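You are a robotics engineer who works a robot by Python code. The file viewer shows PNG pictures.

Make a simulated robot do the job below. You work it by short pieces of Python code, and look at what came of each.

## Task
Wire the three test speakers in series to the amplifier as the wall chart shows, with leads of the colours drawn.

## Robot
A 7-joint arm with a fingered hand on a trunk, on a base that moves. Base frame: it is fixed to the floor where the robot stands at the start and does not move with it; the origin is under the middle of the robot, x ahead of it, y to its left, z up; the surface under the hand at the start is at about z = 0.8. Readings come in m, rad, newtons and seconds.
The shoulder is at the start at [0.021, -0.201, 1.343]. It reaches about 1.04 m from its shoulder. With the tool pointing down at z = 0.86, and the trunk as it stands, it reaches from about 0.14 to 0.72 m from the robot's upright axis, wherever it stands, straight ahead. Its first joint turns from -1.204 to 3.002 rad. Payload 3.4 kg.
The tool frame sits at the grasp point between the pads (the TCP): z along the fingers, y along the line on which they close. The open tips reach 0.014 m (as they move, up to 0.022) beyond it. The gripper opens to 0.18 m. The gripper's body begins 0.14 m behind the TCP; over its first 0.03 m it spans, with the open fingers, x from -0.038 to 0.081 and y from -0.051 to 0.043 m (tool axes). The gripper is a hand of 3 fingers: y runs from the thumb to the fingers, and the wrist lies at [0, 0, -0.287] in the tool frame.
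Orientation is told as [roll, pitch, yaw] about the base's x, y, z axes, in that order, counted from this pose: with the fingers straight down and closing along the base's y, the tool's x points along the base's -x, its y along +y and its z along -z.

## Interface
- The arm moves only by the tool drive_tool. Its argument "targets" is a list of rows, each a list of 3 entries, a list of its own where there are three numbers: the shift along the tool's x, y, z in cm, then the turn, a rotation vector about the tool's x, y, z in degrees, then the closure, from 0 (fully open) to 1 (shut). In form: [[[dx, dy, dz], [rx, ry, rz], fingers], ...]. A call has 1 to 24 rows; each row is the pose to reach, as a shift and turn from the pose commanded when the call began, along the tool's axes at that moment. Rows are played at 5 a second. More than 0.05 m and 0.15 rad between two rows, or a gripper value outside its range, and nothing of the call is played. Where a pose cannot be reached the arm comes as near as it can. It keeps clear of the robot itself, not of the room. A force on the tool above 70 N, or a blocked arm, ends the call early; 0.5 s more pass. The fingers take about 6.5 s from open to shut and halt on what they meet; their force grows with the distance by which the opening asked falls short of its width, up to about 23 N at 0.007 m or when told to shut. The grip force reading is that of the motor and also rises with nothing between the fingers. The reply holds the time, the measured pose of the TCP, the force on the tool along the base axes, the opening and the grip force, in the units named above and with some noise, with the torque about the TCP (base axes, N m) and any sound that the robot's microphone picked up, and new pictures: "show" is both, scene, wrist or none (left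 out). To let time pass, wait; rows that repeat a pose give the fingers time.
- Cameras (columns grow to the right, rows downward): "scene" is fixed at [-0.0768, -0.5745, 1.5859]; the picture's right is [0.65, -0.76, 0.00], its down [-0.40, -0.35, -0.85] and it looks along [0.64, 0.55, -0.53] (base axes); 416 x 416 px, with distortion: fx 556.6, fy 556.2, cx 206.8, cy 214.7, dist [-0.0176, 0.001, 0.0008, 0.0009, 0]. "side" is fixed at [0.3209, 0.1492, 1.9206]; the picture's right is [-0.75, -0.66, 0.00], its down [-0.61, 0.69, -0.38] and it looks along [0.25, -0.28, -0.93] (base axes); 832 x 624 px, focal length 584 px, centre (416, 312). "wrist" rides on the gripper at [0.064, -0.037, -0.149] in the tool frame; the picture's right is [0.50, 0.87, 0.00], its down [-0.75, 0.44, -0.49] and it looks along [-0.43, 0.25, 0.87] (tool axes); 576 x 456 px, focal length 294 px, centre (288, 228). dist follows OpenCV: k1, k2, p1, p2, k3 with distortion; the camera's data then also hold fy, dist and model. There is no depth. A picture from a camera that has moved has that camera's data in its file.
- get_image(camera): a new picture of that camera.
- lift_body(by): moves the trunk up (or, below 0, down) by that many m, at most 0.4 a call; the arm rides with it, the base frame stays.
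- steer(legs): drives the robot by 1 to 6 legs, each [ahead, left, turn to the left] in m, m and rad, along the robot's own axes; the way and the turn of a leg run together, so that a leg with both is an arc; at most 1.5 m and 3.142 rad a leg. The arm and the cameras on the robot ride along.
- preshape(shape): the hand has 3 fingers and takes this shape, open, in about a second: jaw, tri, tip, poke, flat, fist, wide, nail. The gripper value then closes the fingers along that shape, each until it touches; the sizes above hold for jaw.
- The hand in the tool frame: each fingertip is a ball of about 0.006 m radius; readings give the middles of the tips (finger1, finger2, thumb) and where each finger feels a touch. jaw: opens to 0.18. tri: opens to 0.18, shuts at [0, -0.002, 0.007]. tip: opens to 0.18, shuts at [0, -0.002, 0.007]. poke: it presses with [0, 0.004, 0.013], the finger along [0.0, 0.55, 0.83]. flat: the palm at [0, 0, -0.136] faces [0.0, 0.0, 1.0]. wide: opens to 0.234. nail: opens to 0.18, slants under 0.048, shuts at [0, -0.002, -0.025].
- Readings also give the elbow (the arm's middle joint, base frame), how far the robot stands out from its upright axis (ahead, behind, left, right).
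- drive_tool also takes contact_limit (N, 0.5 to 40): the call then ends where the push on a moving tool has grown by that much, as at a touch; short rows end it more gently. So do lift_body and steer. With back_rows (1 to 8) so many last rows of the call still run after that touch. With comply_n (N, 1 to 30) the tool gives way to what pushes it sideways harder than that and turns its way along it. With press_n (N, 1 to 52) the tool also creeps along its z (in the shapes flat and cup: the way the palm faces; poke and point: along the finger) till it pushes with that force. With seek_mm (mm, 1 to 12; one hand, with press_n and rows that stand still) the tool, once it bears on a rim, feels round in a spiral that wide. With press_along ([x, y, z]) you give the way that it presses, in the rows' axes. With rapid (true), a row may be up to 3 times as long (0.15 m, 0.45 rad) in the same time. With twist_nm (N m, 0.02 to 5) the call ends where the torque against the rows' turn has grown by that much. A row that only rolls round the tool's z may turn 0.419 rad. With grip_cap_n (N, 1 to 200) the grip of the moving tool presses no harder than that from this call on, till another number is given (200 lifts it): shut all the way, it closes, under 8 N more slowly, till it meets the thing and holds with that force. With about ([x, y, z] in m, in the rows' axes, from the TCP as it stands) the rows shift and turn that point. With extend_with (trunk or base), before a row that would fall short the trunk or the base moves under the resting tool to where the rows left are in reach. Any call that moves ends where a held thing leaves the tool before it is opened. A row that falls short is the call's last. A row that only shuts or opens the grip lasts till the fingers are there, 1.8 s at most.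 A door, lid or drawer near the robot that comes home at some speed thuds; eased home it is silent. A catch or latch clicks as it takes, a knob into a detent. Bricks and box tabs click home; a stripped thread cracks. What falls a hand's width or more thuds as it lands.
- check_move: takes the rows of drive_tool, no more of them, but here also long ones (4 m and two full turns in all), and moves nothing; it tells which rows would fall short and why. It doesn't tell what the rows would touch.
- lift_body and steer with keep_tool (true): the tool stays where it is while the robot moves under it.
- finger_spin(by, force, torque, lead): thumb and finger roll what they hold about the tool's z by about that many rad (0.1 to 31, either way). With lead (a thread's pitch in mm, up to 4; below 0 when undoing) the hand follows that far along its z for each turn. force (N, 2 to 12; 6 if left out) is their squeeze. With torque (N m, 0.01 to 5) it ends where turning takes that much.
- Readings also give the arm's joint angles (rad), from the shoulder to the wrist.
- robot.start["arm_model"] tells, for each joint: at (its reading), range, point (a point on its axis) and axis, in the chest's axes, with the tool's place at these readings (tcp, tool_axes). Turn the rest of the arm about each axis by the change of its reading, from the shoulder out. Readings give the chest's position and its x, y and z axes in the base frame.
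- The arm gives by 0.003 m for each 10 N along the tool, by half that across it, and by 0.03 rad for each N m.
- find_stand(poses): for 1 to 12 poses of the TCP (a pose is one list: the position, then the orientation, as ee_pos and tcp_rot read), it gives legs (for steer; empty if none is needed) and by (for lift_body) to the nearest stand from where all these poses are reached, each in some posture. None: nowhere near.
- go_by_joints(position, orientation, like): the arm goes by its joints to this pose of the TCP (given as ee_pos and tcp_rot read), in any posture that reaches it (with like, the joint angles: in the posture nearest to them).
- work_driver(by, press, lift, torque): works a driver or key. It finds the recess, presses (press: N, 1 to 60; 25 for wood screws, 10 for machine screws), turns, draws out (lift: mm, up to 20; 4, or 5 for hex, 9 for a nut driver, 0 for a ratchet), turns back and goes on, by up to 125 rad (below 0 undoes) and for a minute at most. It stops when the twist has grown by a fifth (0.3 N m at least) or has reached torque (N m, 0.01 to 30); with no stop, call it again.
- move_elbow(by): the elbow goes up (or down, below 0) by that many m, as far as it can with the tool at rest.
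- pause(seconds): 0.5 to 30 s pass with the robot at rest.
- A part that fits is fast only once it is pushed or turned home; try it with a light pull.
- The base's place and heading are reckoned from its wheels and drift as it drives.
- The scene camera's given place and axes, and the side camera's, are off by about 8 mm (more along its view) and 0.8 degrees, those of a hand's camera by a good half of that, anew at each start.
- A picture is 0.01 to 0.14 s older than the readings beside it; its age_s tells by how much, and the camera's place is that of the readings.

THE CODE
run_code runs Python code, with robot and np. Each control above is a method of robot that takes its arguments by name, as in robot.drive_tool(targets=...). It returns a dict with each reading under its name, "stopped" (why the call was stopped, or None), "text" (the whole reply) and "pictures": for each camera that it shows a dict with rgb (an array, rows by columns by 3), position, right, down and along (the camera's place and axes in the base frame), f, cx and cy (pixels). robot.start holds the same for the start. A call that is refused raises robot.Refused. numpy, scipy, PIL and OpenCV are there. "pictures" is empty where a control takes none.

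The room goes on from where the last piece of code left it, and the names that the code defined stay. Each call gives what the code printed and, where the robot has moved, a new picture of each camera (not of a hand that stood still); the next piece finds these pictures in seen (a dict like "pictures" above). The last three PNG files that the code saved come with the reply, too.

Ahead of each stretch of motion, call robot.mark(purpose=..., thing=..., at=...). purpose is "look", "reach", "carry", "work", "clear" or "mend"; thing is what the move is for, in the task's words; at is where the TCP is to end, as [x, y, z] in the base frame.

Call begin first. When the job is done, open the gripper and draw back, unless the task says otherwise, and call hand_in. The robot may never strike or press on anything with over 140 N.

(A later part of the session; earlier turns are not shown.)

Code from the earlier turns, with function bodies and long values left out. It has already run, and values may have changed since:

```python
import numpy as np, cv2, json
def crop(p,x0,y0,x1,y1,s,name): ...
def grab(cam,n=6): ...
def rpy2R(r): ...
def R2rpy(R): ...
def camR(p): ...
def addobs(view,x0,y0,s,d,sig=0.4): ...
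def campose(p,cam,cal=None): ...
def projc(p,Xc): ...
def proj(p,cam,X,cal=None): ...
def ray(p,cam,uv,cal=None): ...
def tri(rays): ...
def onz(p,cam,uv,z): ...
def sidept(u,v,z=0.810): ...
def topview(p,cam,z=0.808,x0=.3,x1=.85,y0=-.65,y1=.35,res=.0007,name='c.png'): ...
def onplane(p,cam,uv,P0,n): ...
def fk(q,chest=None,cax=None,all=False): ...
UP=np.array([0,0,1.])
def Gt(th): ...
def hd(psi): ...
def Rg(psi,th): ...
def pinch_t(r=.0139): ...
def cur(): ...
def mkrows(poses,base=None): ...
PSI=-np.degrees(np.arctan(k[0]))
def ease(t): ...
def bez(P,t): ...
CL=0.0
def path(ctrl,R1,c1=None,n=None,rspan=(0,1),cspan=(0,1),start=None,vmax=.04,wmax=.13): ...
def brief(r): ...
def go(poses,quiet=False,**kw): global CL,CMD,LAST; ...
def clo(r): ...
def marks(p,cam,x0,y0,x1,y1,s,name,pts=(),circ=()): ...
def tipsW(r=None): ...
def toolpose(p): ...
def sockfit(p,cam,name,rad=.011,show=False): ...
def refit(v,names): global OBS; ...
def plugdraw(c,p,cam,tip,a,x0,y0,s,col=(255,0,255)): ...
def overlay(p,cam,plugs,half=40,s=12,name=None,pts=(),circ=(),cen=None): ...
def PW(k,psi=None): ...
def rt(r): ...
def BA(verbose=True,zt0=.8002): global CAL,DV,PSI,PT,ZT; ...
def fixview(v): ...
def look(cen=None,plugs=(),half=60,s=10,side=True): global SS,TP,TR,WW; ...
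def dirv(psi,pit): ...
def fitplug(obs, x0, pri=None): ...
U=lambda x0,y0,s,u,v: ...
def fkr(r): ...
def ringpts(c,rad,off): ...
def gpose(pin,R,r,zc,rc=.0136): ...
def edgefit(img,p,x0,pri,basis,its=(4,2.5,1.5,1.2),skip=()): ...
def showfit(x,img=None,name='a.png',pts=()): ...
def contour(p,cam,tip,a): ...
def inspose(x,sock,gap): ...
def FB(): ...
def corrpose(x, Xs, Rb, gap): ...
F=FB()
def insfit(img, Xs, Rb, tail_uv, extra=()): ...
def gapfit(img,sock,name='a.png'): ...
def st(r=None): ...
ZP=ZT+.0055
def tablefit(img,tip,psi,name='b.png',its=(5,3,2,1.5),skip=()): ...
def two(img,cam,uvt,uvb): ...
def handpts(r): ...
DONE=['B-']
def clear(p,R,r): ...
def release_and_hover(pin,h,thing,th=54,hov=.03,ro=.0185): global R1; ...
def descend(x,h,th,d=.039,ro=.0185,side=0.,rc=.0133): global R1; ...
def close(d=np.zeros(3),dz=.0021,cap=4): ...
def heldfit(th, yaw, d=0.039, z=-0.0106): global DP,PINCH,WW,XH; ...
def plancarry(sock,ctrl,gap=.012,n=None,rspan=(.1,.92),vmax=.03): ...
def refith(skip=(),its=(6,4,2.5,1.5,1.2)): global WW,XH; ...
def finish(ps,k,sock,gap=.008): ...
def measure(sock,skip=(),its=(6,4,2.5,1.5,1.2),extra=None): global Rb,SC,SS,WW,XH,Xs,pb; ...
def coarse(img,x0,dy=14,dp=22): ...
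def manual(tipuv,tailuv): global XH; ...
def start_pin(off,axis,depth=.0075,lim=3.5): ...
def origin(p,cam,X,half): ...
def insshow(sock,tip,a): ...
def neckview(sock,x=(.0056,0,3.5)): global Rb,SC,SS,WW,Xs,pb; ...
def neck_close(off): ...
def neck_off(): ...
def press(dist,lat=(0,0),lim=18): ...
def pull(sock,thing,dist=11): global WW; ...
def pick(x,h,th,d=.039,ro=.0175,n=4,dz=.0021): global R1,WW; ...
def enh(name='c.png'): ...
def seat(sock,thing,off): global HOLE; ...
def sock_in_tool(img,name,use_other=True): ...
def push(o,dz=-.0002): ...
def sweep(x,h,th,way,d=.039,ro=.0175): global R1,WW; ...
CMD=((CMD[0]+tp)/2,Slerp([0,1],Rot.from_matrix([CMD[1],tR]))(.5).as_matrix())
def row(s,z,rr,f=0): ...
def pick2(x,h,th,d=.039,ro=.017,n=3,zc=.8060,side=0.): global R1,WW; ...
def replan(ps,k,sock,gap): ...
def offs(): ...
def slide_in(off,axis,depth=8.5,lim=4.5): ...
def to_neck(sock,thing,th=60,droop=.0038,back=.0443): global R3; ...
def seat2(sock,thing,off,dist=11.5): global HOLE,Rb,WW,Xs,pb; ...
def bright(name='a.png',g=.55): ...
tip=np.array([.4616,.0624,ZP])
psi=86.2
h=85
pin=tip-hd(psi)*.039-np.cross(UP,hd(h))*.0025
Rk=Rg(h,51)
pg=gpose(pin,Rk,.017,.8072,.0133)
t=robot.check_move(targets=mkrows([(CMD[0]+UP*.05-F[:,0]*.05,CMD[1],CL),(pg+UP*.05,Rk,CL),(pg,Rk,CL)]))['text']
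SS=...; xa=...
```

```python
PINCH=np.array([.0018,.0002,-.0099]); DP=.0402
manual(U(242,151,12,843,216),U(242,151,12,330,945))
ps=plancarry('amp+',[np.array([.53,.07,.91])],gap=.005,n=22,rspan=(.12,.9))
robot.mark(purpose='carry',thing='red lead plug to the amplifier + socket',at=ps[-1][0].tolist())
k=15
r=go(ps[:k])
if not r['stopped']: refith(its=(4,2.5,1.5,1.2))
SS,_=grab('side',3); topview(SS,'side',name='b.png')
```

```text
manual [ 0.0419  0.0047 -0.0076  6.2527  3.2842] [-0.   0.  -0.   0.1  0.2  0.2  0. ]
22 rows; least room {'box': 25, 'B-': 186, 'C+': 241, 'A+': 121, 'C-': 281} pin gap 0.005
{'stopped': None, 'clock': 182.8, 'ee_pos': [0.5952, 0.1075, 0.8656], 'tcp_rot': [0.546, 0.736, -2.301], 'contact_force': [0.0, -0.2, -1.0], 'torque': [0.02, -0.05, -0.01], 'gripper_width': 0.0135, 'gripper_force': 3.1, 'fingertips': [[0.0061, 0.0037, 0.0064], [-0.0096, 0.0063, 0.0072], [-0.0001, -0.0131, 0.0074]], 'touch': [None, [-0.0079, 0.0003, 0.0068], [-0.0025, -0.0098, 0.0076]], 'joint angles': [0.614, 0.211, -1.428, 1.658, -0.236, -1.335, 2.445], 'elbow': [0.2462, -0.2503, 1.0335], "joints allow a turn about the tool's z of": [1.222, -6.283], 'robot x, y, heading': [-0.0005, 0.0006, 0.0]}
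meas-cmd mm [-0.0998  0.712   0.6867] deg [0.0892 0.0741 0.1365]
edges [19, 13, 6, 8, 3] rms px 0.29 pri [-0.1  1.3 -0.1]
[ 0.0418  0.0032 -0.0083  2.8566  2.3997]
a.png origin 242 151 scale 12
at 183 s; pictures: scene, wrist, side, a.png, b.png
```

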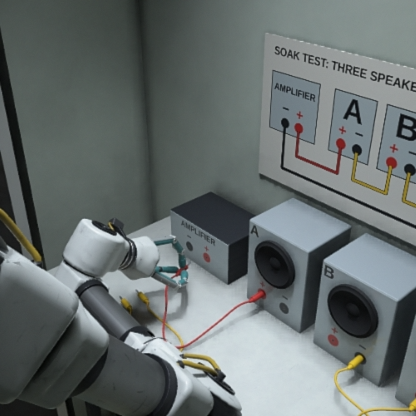

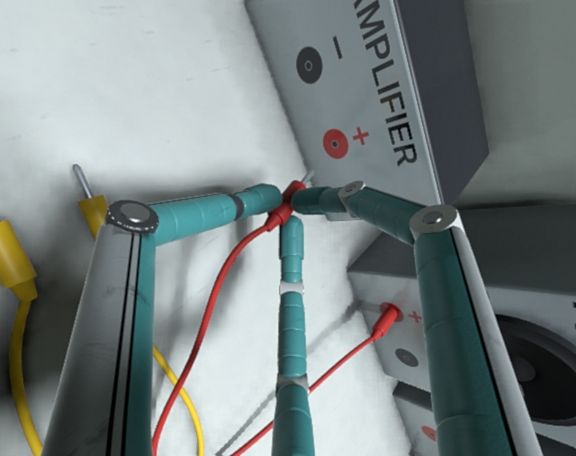

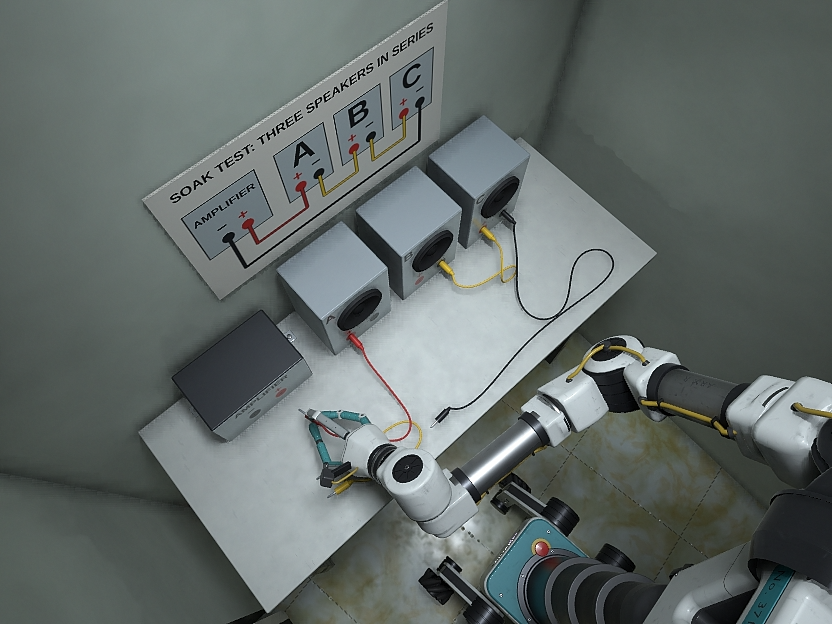

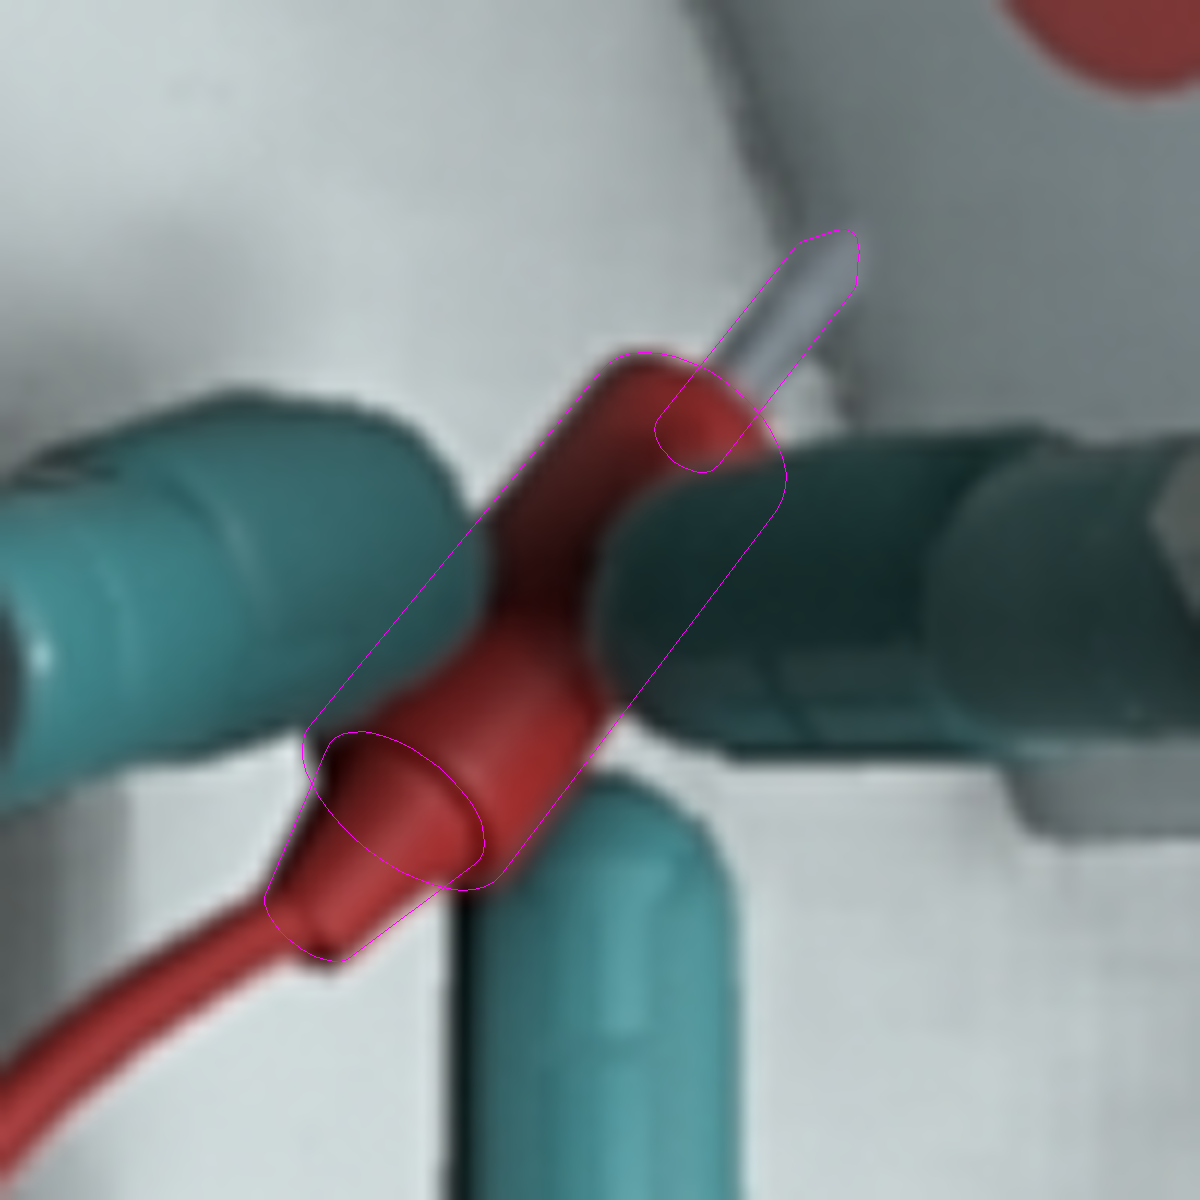

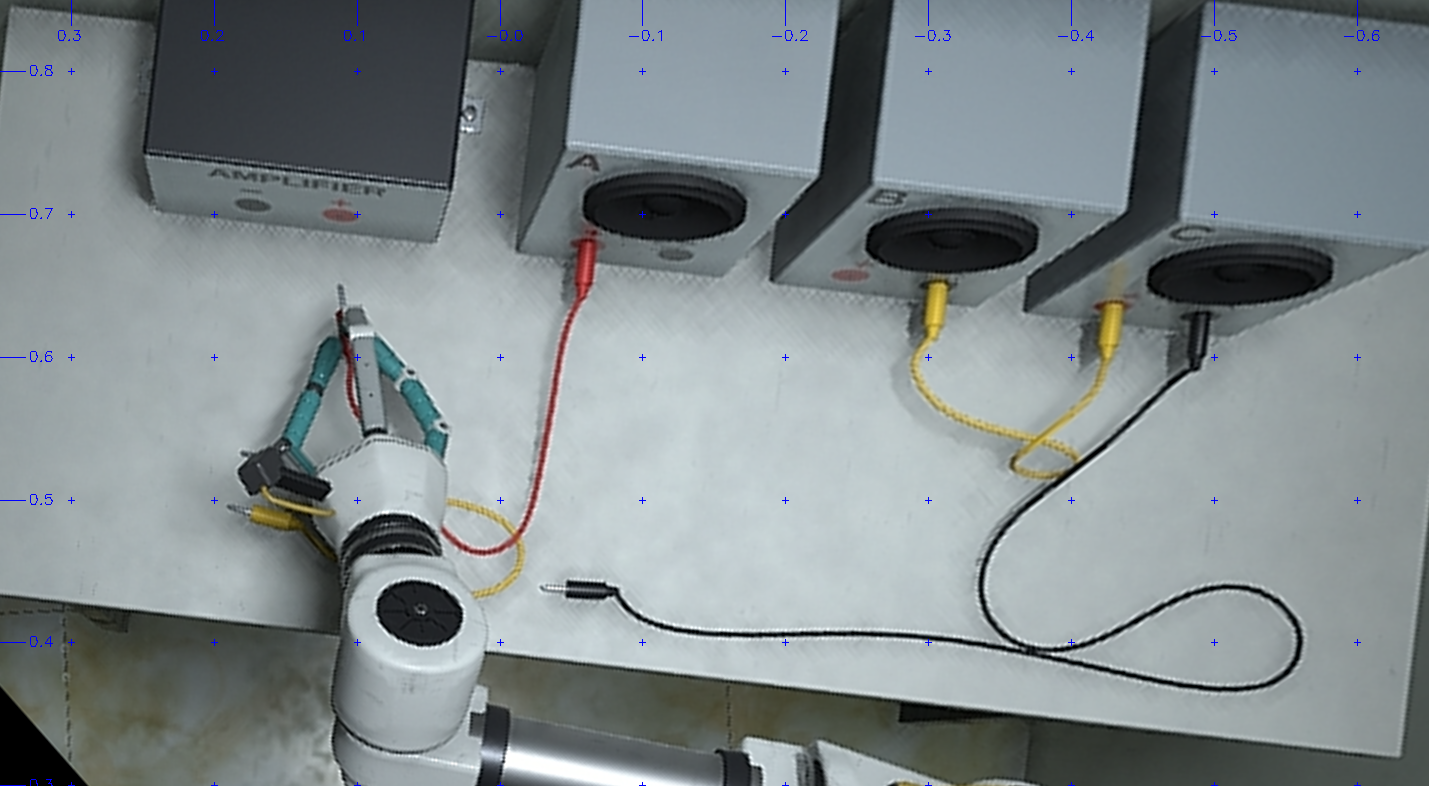

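```python
PINCH=PINCH+[0,.0005,0]
ps=replan(ps,k,'amp+',.005)
r=go(ps); measure('amp+',its=(2.5,1.5,1.2)); enh()
```

```text
{'stopped': None, 'clock': 184.7, 'ee_pos': [0.6429, 0.1187, 0.8496], 'tcp_rot': [0.56, 0.749, -2.562], 'contact_force': [0.2, 0.0, 0.2], 'torque': [0.01, 0.0, -0.02], 'gripper_width': 0.0135, 'gripper_force': 2.9, 'fingertips': [[0.0061, 0.0037, 0.0064], [-0.0096, 0.0063, 0.0072], [-0.0001, -0.0131, 0.0074]], 'touch': [None, [-0.0077, 0.0014, 0.0073], [-0.0022, -0.0091, 0.0072]], 'joint angles': [0.642, -0.009, -1.384, 1.304, -0.283, -1.401, 2.615], 'elbow': [0.2543, -0.1654, 1.0349], "joints allow a turn about the tool's z of": [0.873, -6.283], 'robot x, y, heading': [-0.0005, 0.0007, 0.0]}
meas-cmd mm [0.1212 0.7518 0.7268] deg [ 0.1927 -0.0796 -0.0522]
edges [15, 13, 6, 8, 3] rms px 0.31 pri [-0.4  0.6 -0.5]
[ 0.0414  0.0041 -0.0074  4.1912  3.8117]
amp+ [('amp+', 85), ('amp-', 90)] shift mm [ 1.7 -0.8 -1.1] res [-0.1  0.1  0.1 -0.1 -0.3 -0.5  0.5  0.9 -0.1] tcp rel [-44.5  -1.9   9.3]
hole - tip (in, left, up) mm [ 3.3075 -0.1364 -0.132 ] axis [0.9994 0.0223 0.0248]
a.png origin 242 151 scale 12
at 185 s; pictures: scene, wrist, side, a.png, b.png, c.png
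```

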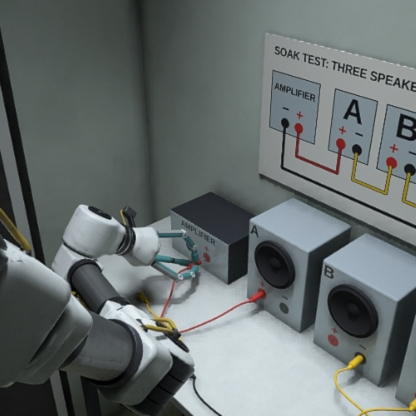

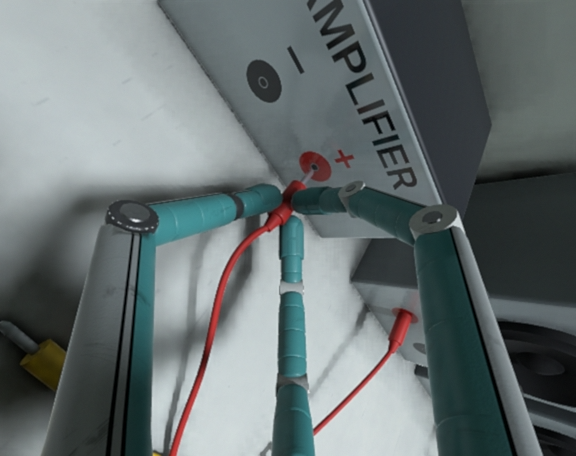

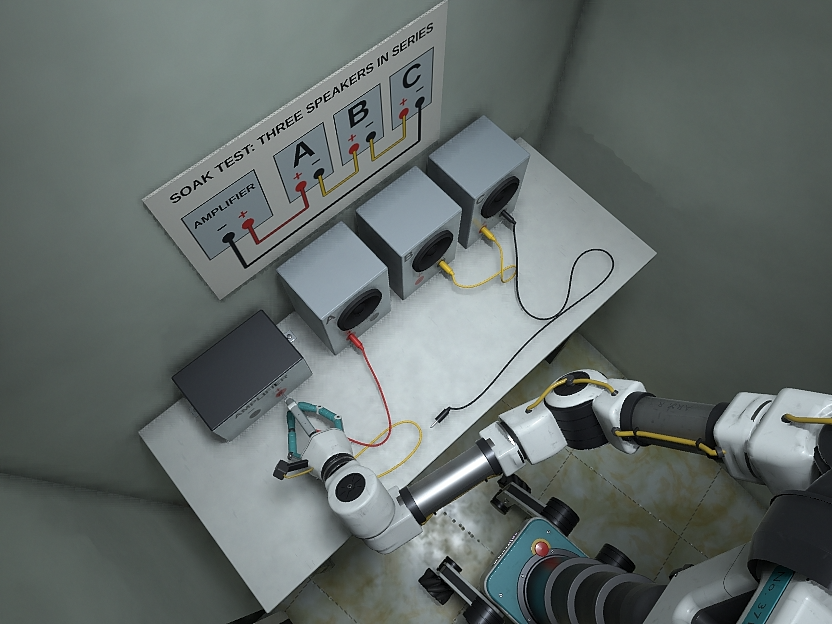

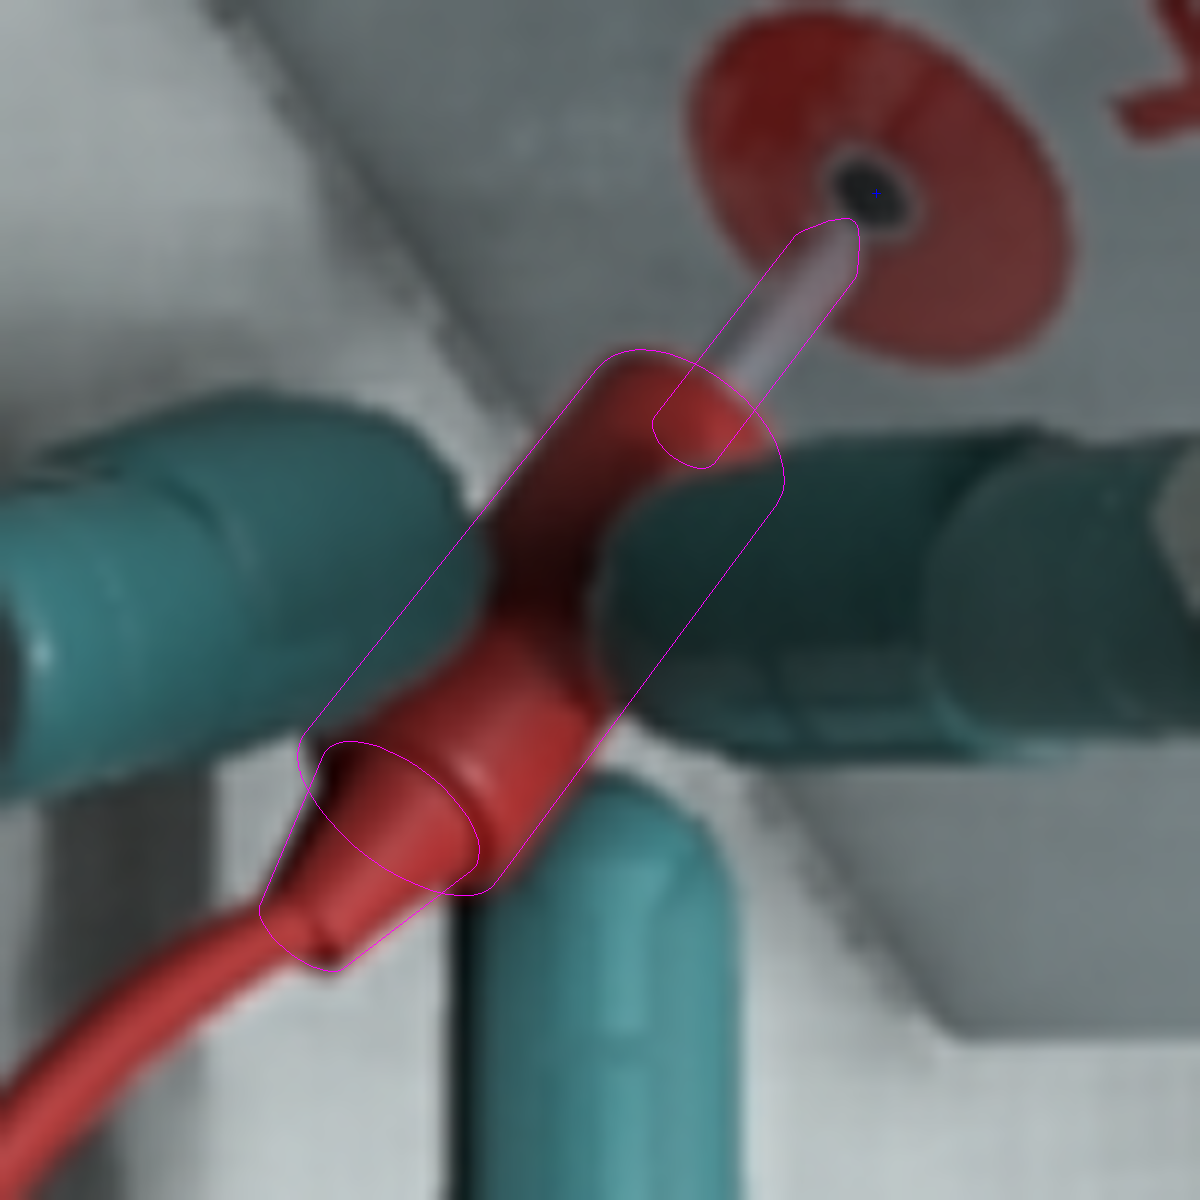

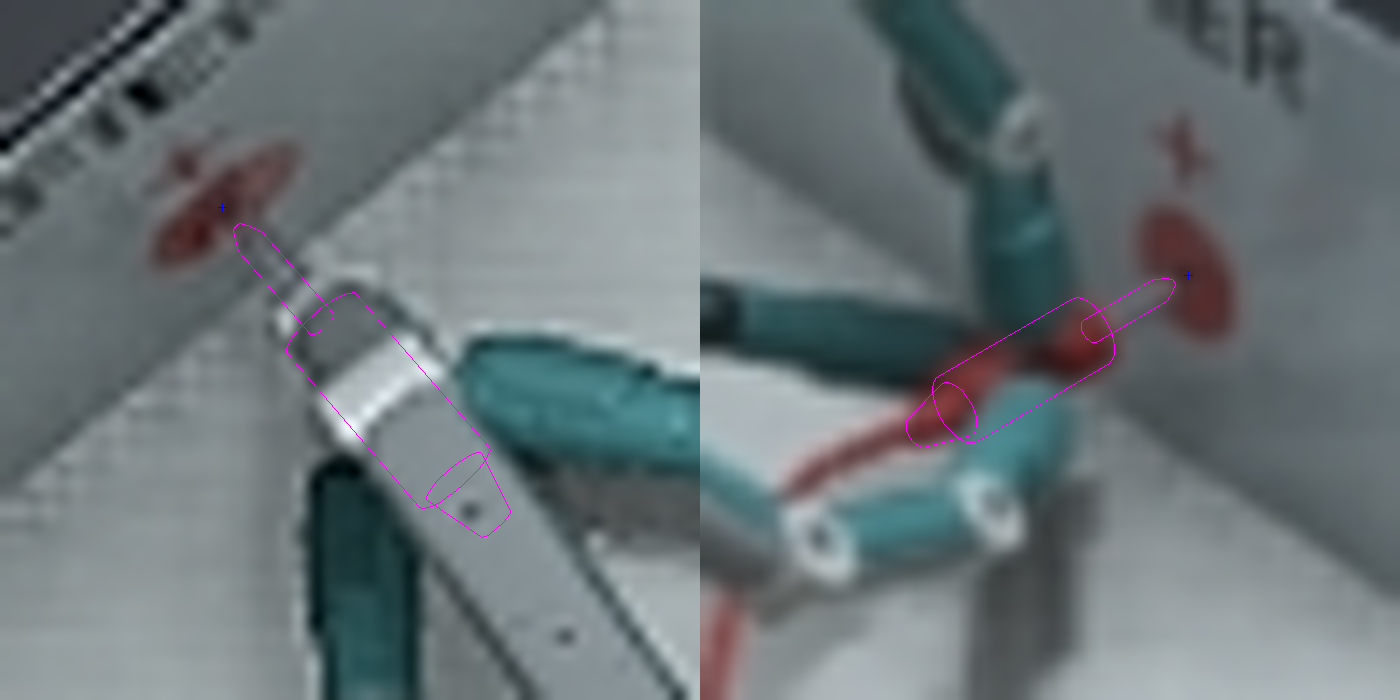

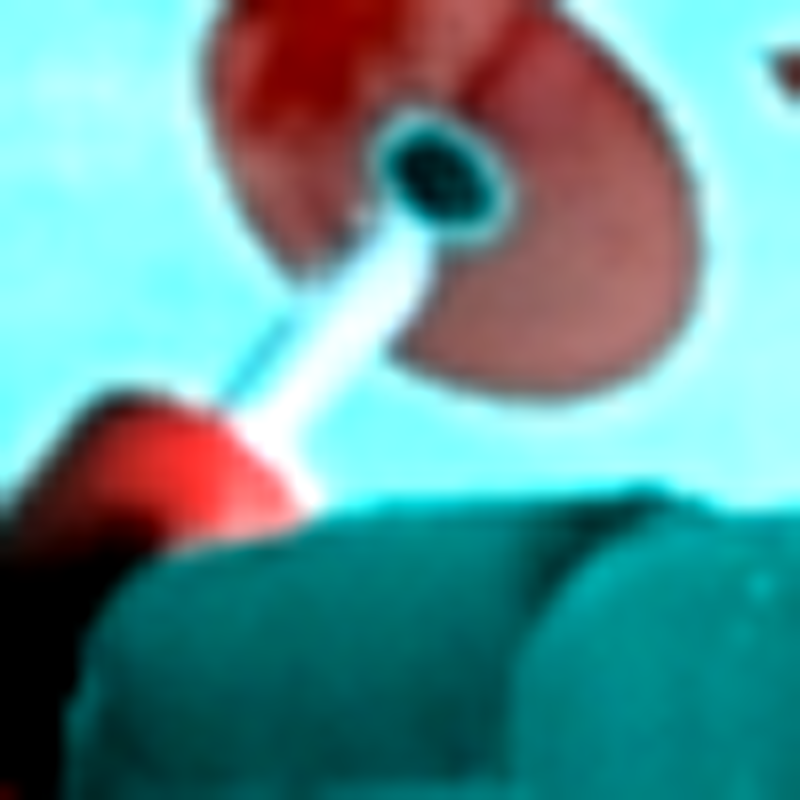

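```python
p0=CMD[0].copy(); R=CMD[1]
robot.mark(purpose='work',thing='red lead plug into the amplifier + socket',at=(p0+F@np.array([.0118,.0005,.0008])).tolist())
r=go([(p0+F@np.array(d)/1000,R,1) for d in [(1.7,0,.15)]],quiet=True,show='none'); st()
measure('amp+',its=(1.5,1.2),skip=(4,)); off,ax=offs()
if abs(off[1])<1 and abs(off[2])<1.2 and 0<off[0]<3:
    r=slide_in(off*[1,.7,.6]+[0,0,.25],ax); measure('amp+',its=(2.5,1.5,1.2),skip=(4,))
enh()
```

```text
force (in,left,up) [ 0.4 -0.2  0.8] stopped None {}
edges [12, 13, 6, 8, 0] rms px 0.29 pri [-0.1  0.6 -0.1]
[ 0.0419  0.0032 -0.0088  2.8681  1.5498]
amp+ [('amp+', 84), ('amp-', 90)] shift mm [ 2.  -0.8 -1.1] res [-0.2  0.1  0.2 -0.1 -0.3 -0.5  0.4  0.9 -0.1] tcp rel [-42.7  -2.1   9. ]
hole - tip (in, left, up) mm [1.1756 0.8887 1.6164] axis [ 0.9999  0.0008 -0.0161]
a.png origin 242 151 scale 12
at 185 s; pictures: scene, wrist, side, a.png, b.png, c.png
```

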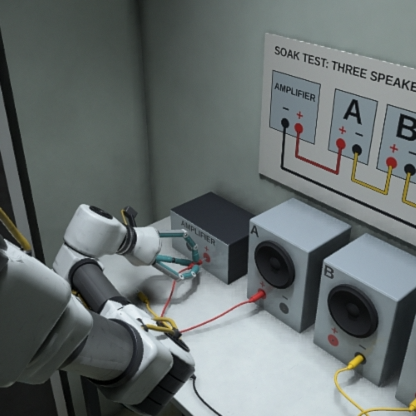

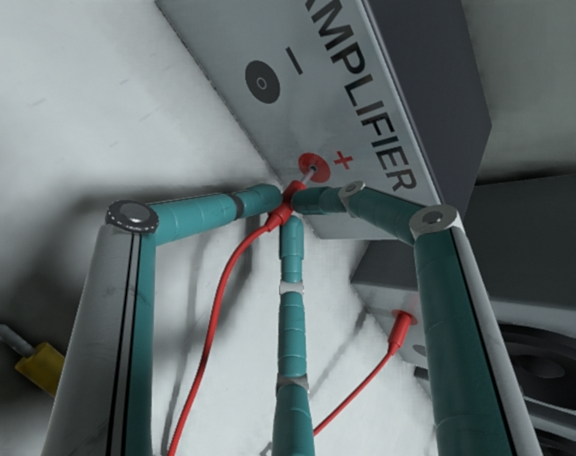

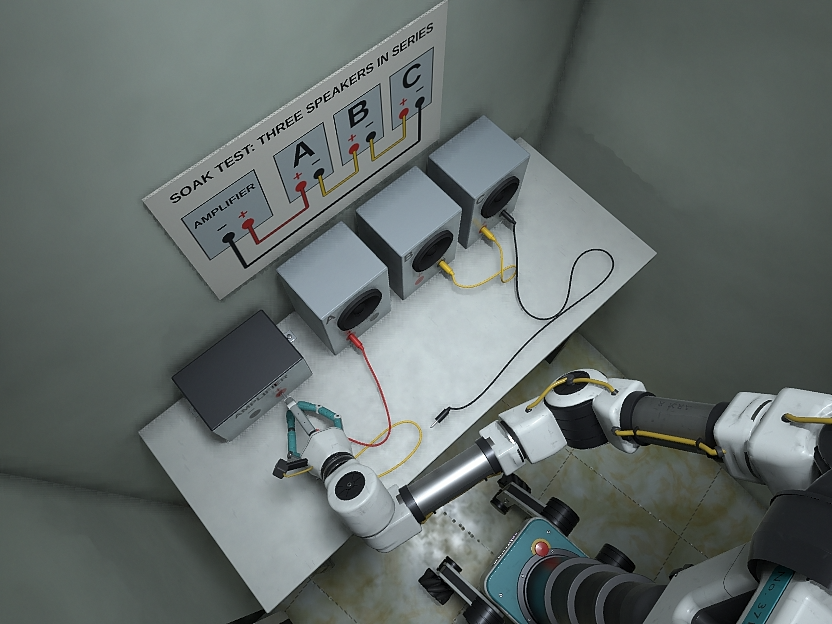

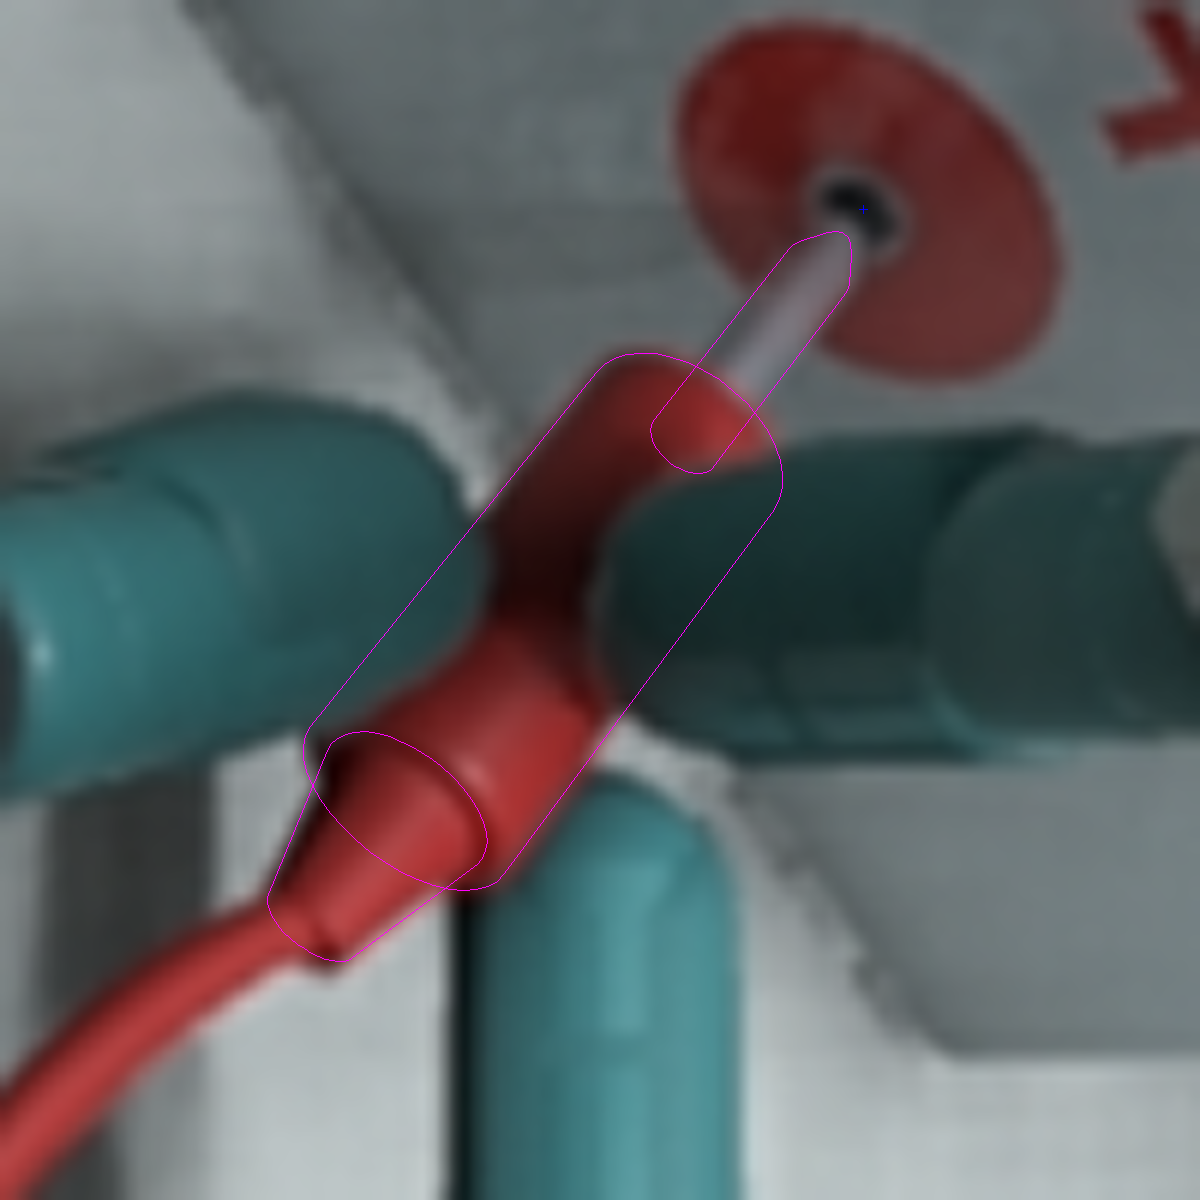

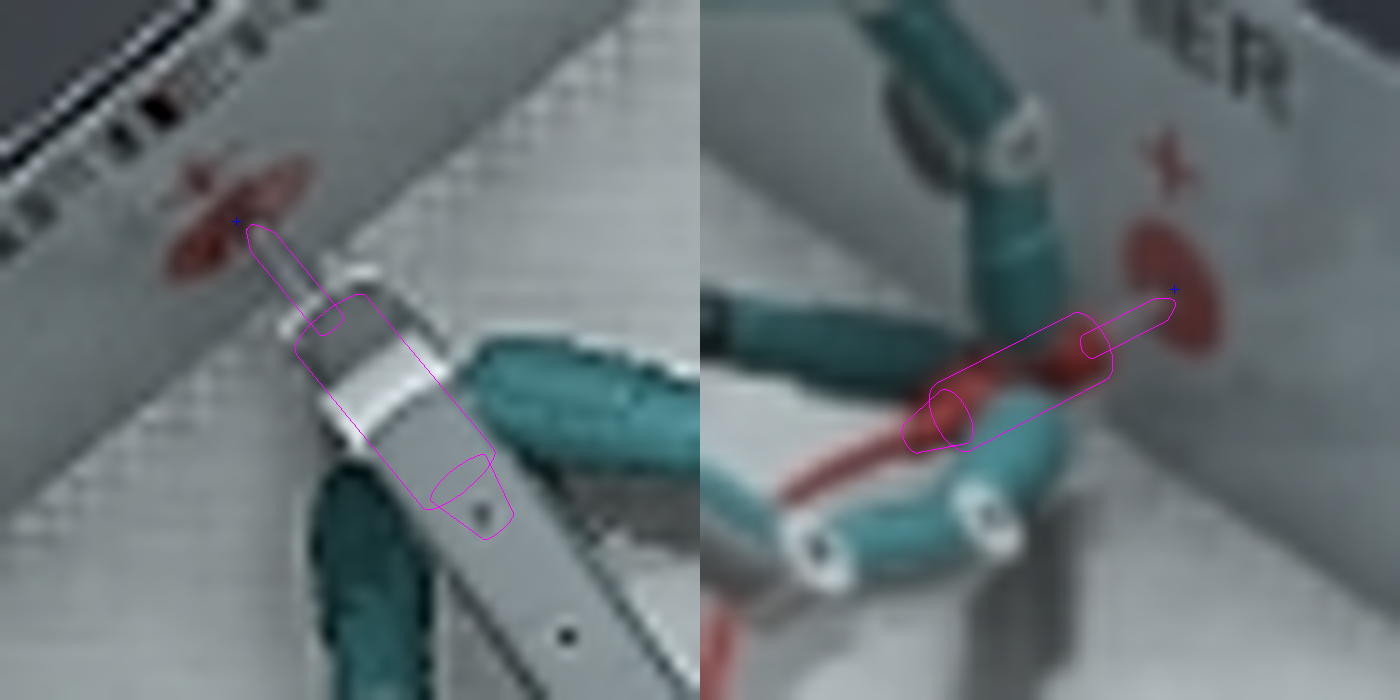

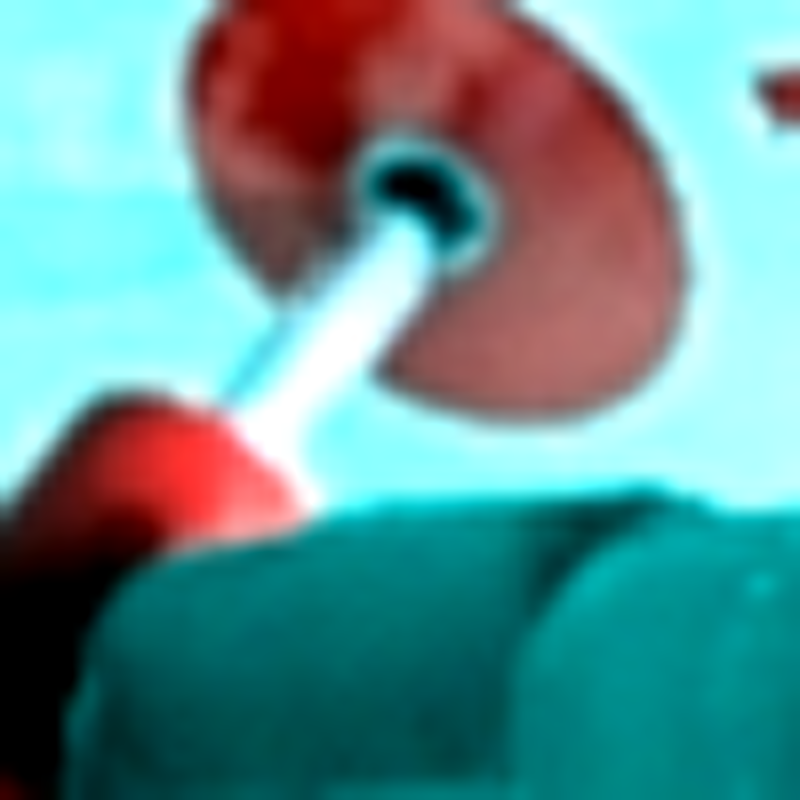

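```python
XH=np.array([.0416,.0037,-.0078,3.6,3.0])
r=slide_in([1.4,.35,.65],[.013,.01]); measure('amp+',its=(2.5,1.5,1.2),skip=(4,)); enh()
```

```text
force (in,left,up) [-3.1 -0.4 -0.9] stopped None {}
[[0.0061, 0.0037, 0.0064], [-0.0096, 0.0055, 0.0074], [-0.0001, -0.0131, 0.0074]] [None, [-0.0085, 0.0009, 0.007], [-0.0017, -0.0087, 0.0074]]
edges [14, 12, 6, 6, 0] rms px 0.46 pri [-0.9  0.8 -0.3]
[ 0.041   0.0028 -0.0086  2.0087  1.972 ]
amp+ [('amp+', 61), ('amp-', 90)] shift mm [ 0.4 -0.7 -1.1] res [-0.2  0.1  0.2 -0.  -0.1 -0.4  0.1  0.5 -0.1] tcp rel [-35.3  -1.1  10.1]
hole - tip (in, left, up) mm [-5.4268  0.3145  0.3293] axis [ 0.9999 -0.0141 -0.0086]
a.png origin 242 151 scale 12
at 187 s; pictures: scene, wrist, side, a.png, b.png, c.png
```

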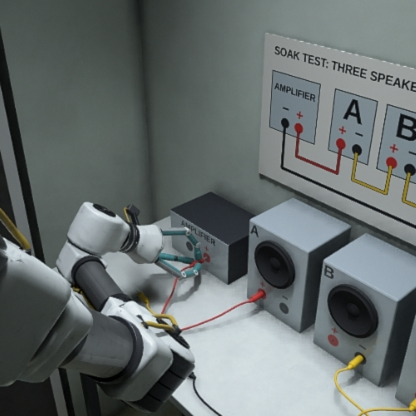

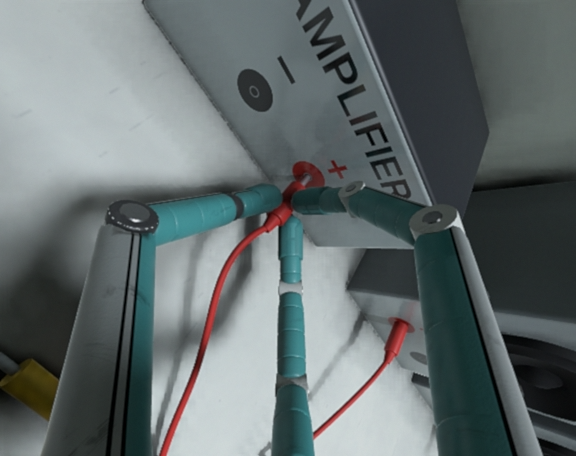

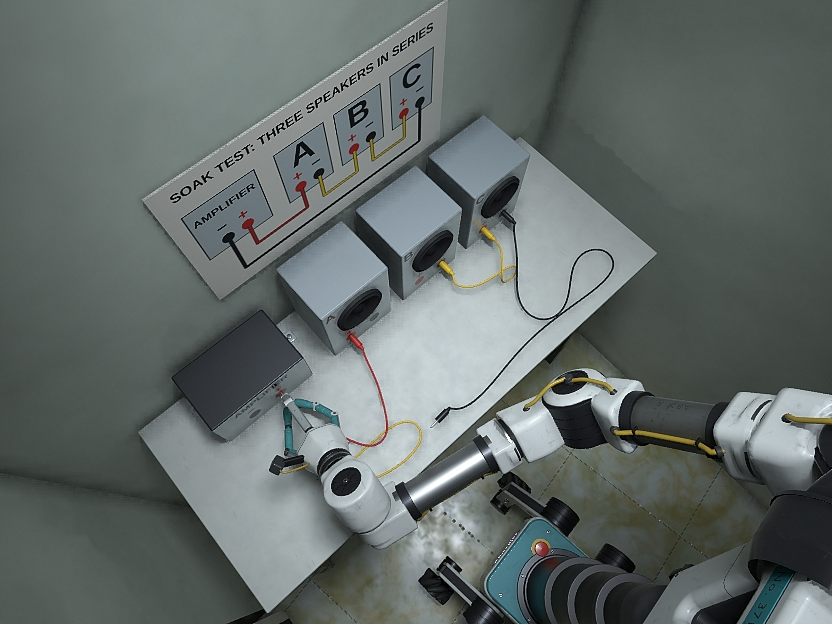

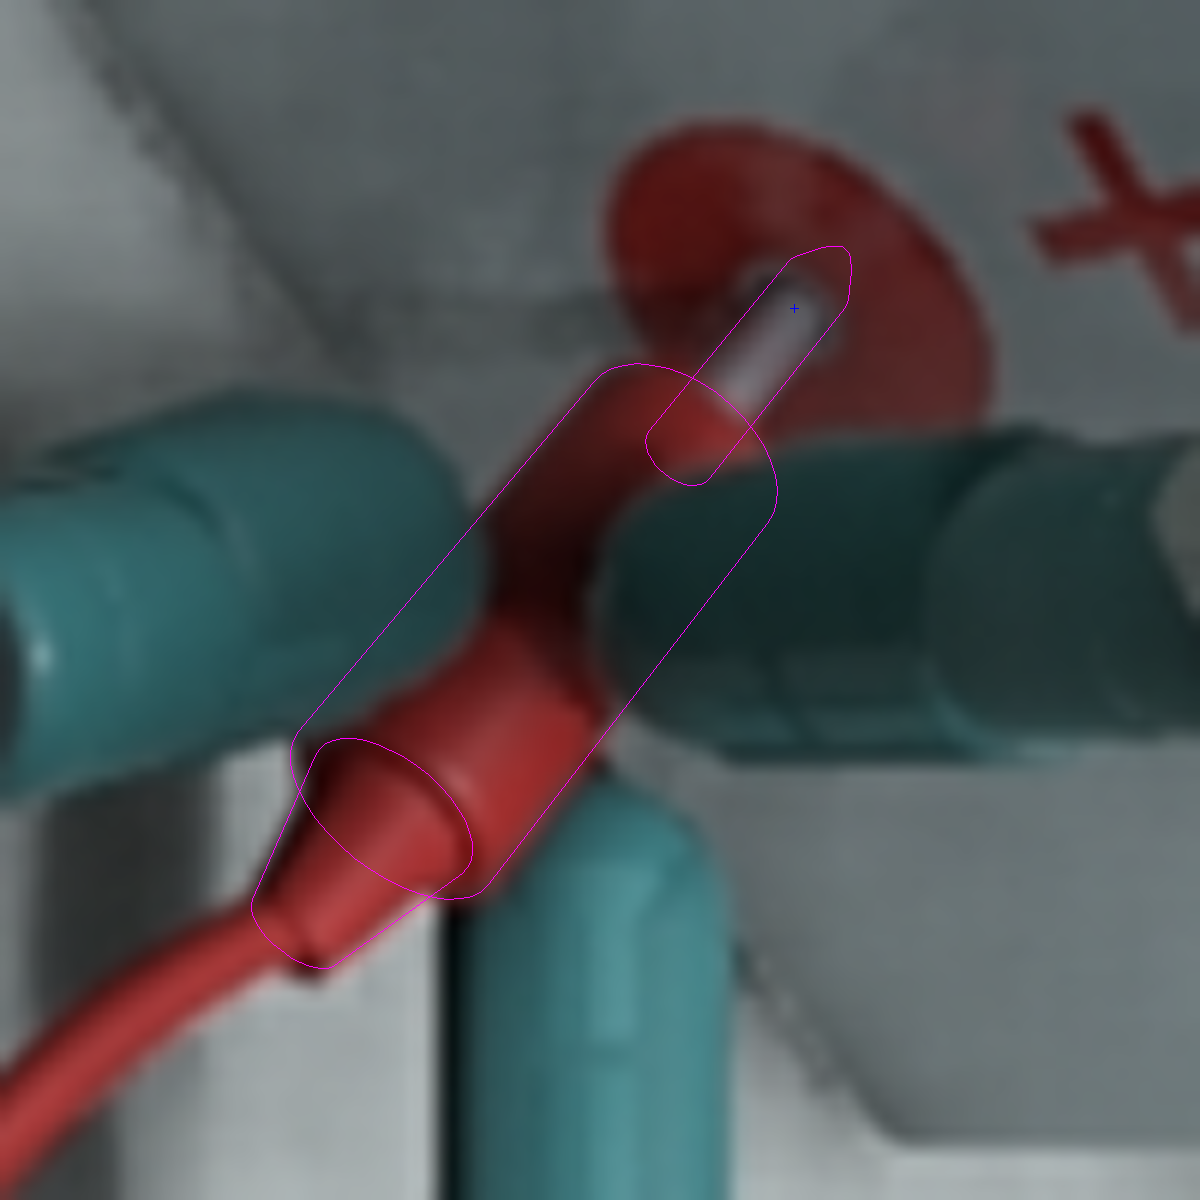

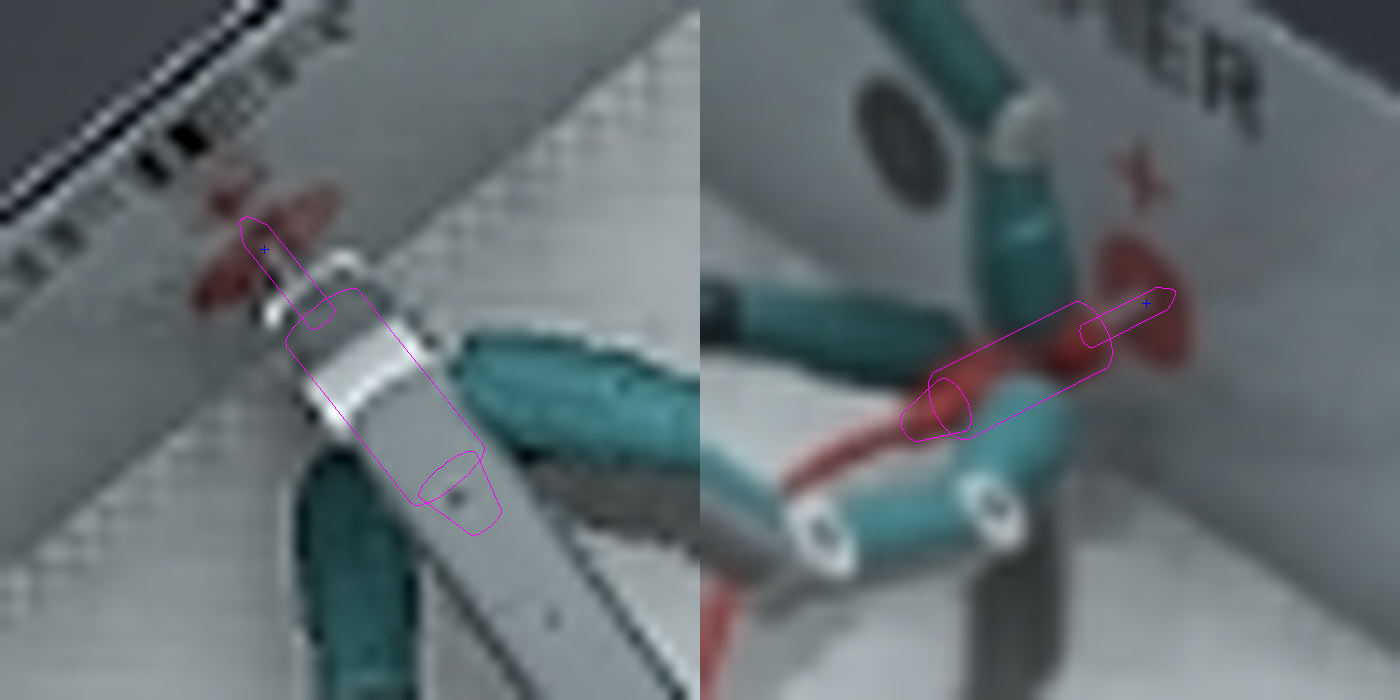

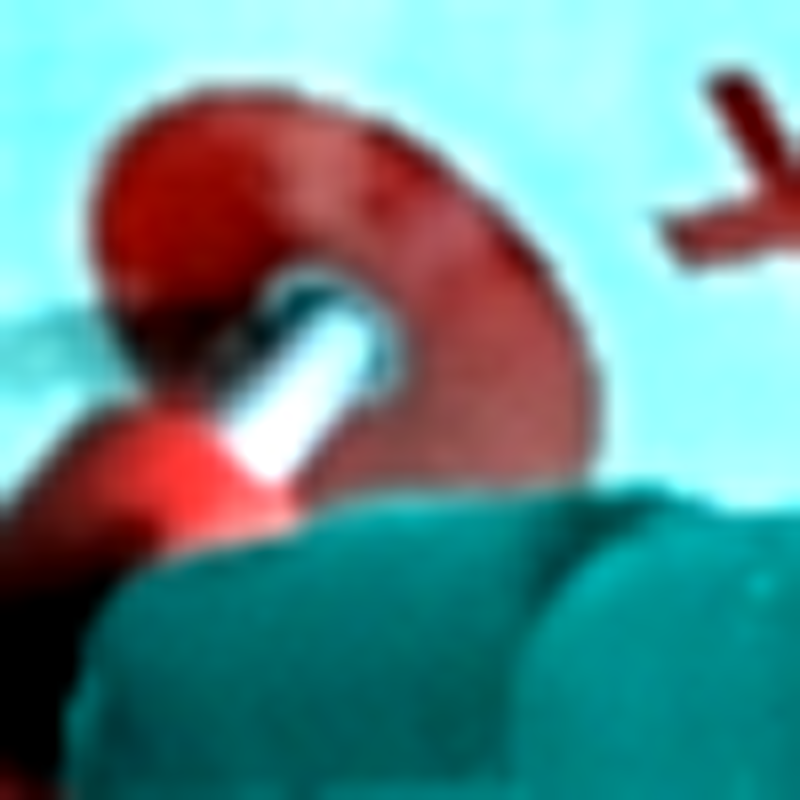

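```python
t=robot.check_move(targets=mkrows([(CMD[0]-F[:,0]*.013-UP*.005,Rg(PSI-2,59),1),(CMD[0]+F[:,0]*.01,Rg(PSI-2,59),1)]))['text']; print(t)
if t.startswith('every row'): r=to_neck('amp+','red lead plug in the amplifier +',th=59,droop=.0042,back=.0447)
```

```text
every row is in reach
fingertips at the last pose, as now bent (base frame): [[0.672, 0.115, 0.853], [0.665, 0.106, 0.842], [0.668, 0.127, 0.842]]
hole vs map [-1.2051  0.5839  1.0635]
force (in,left,up) [-0.5  0.6 -0.3] stopped None {}
amp+ [('amp+', 60), ('amp-', 90)] shift mm [ 1.6 -0.8 -0.8] res [-0.1  0.1 -0.  -0.1 -0.2 -0.6  0.4  0.6  0.2] tcp rel [-47.1   0.1   4.4]
tips on plug [[-38.3, -0.8, 15.9], [-52.2, -14.5, -4.1], [-51.9, 13.6, -3.2]]
a.png origin 242 151 scale 12
b origins (264, 377) (173, 237)
at 189 s; pictures: scene, wrist, side, a.png, b.png
```

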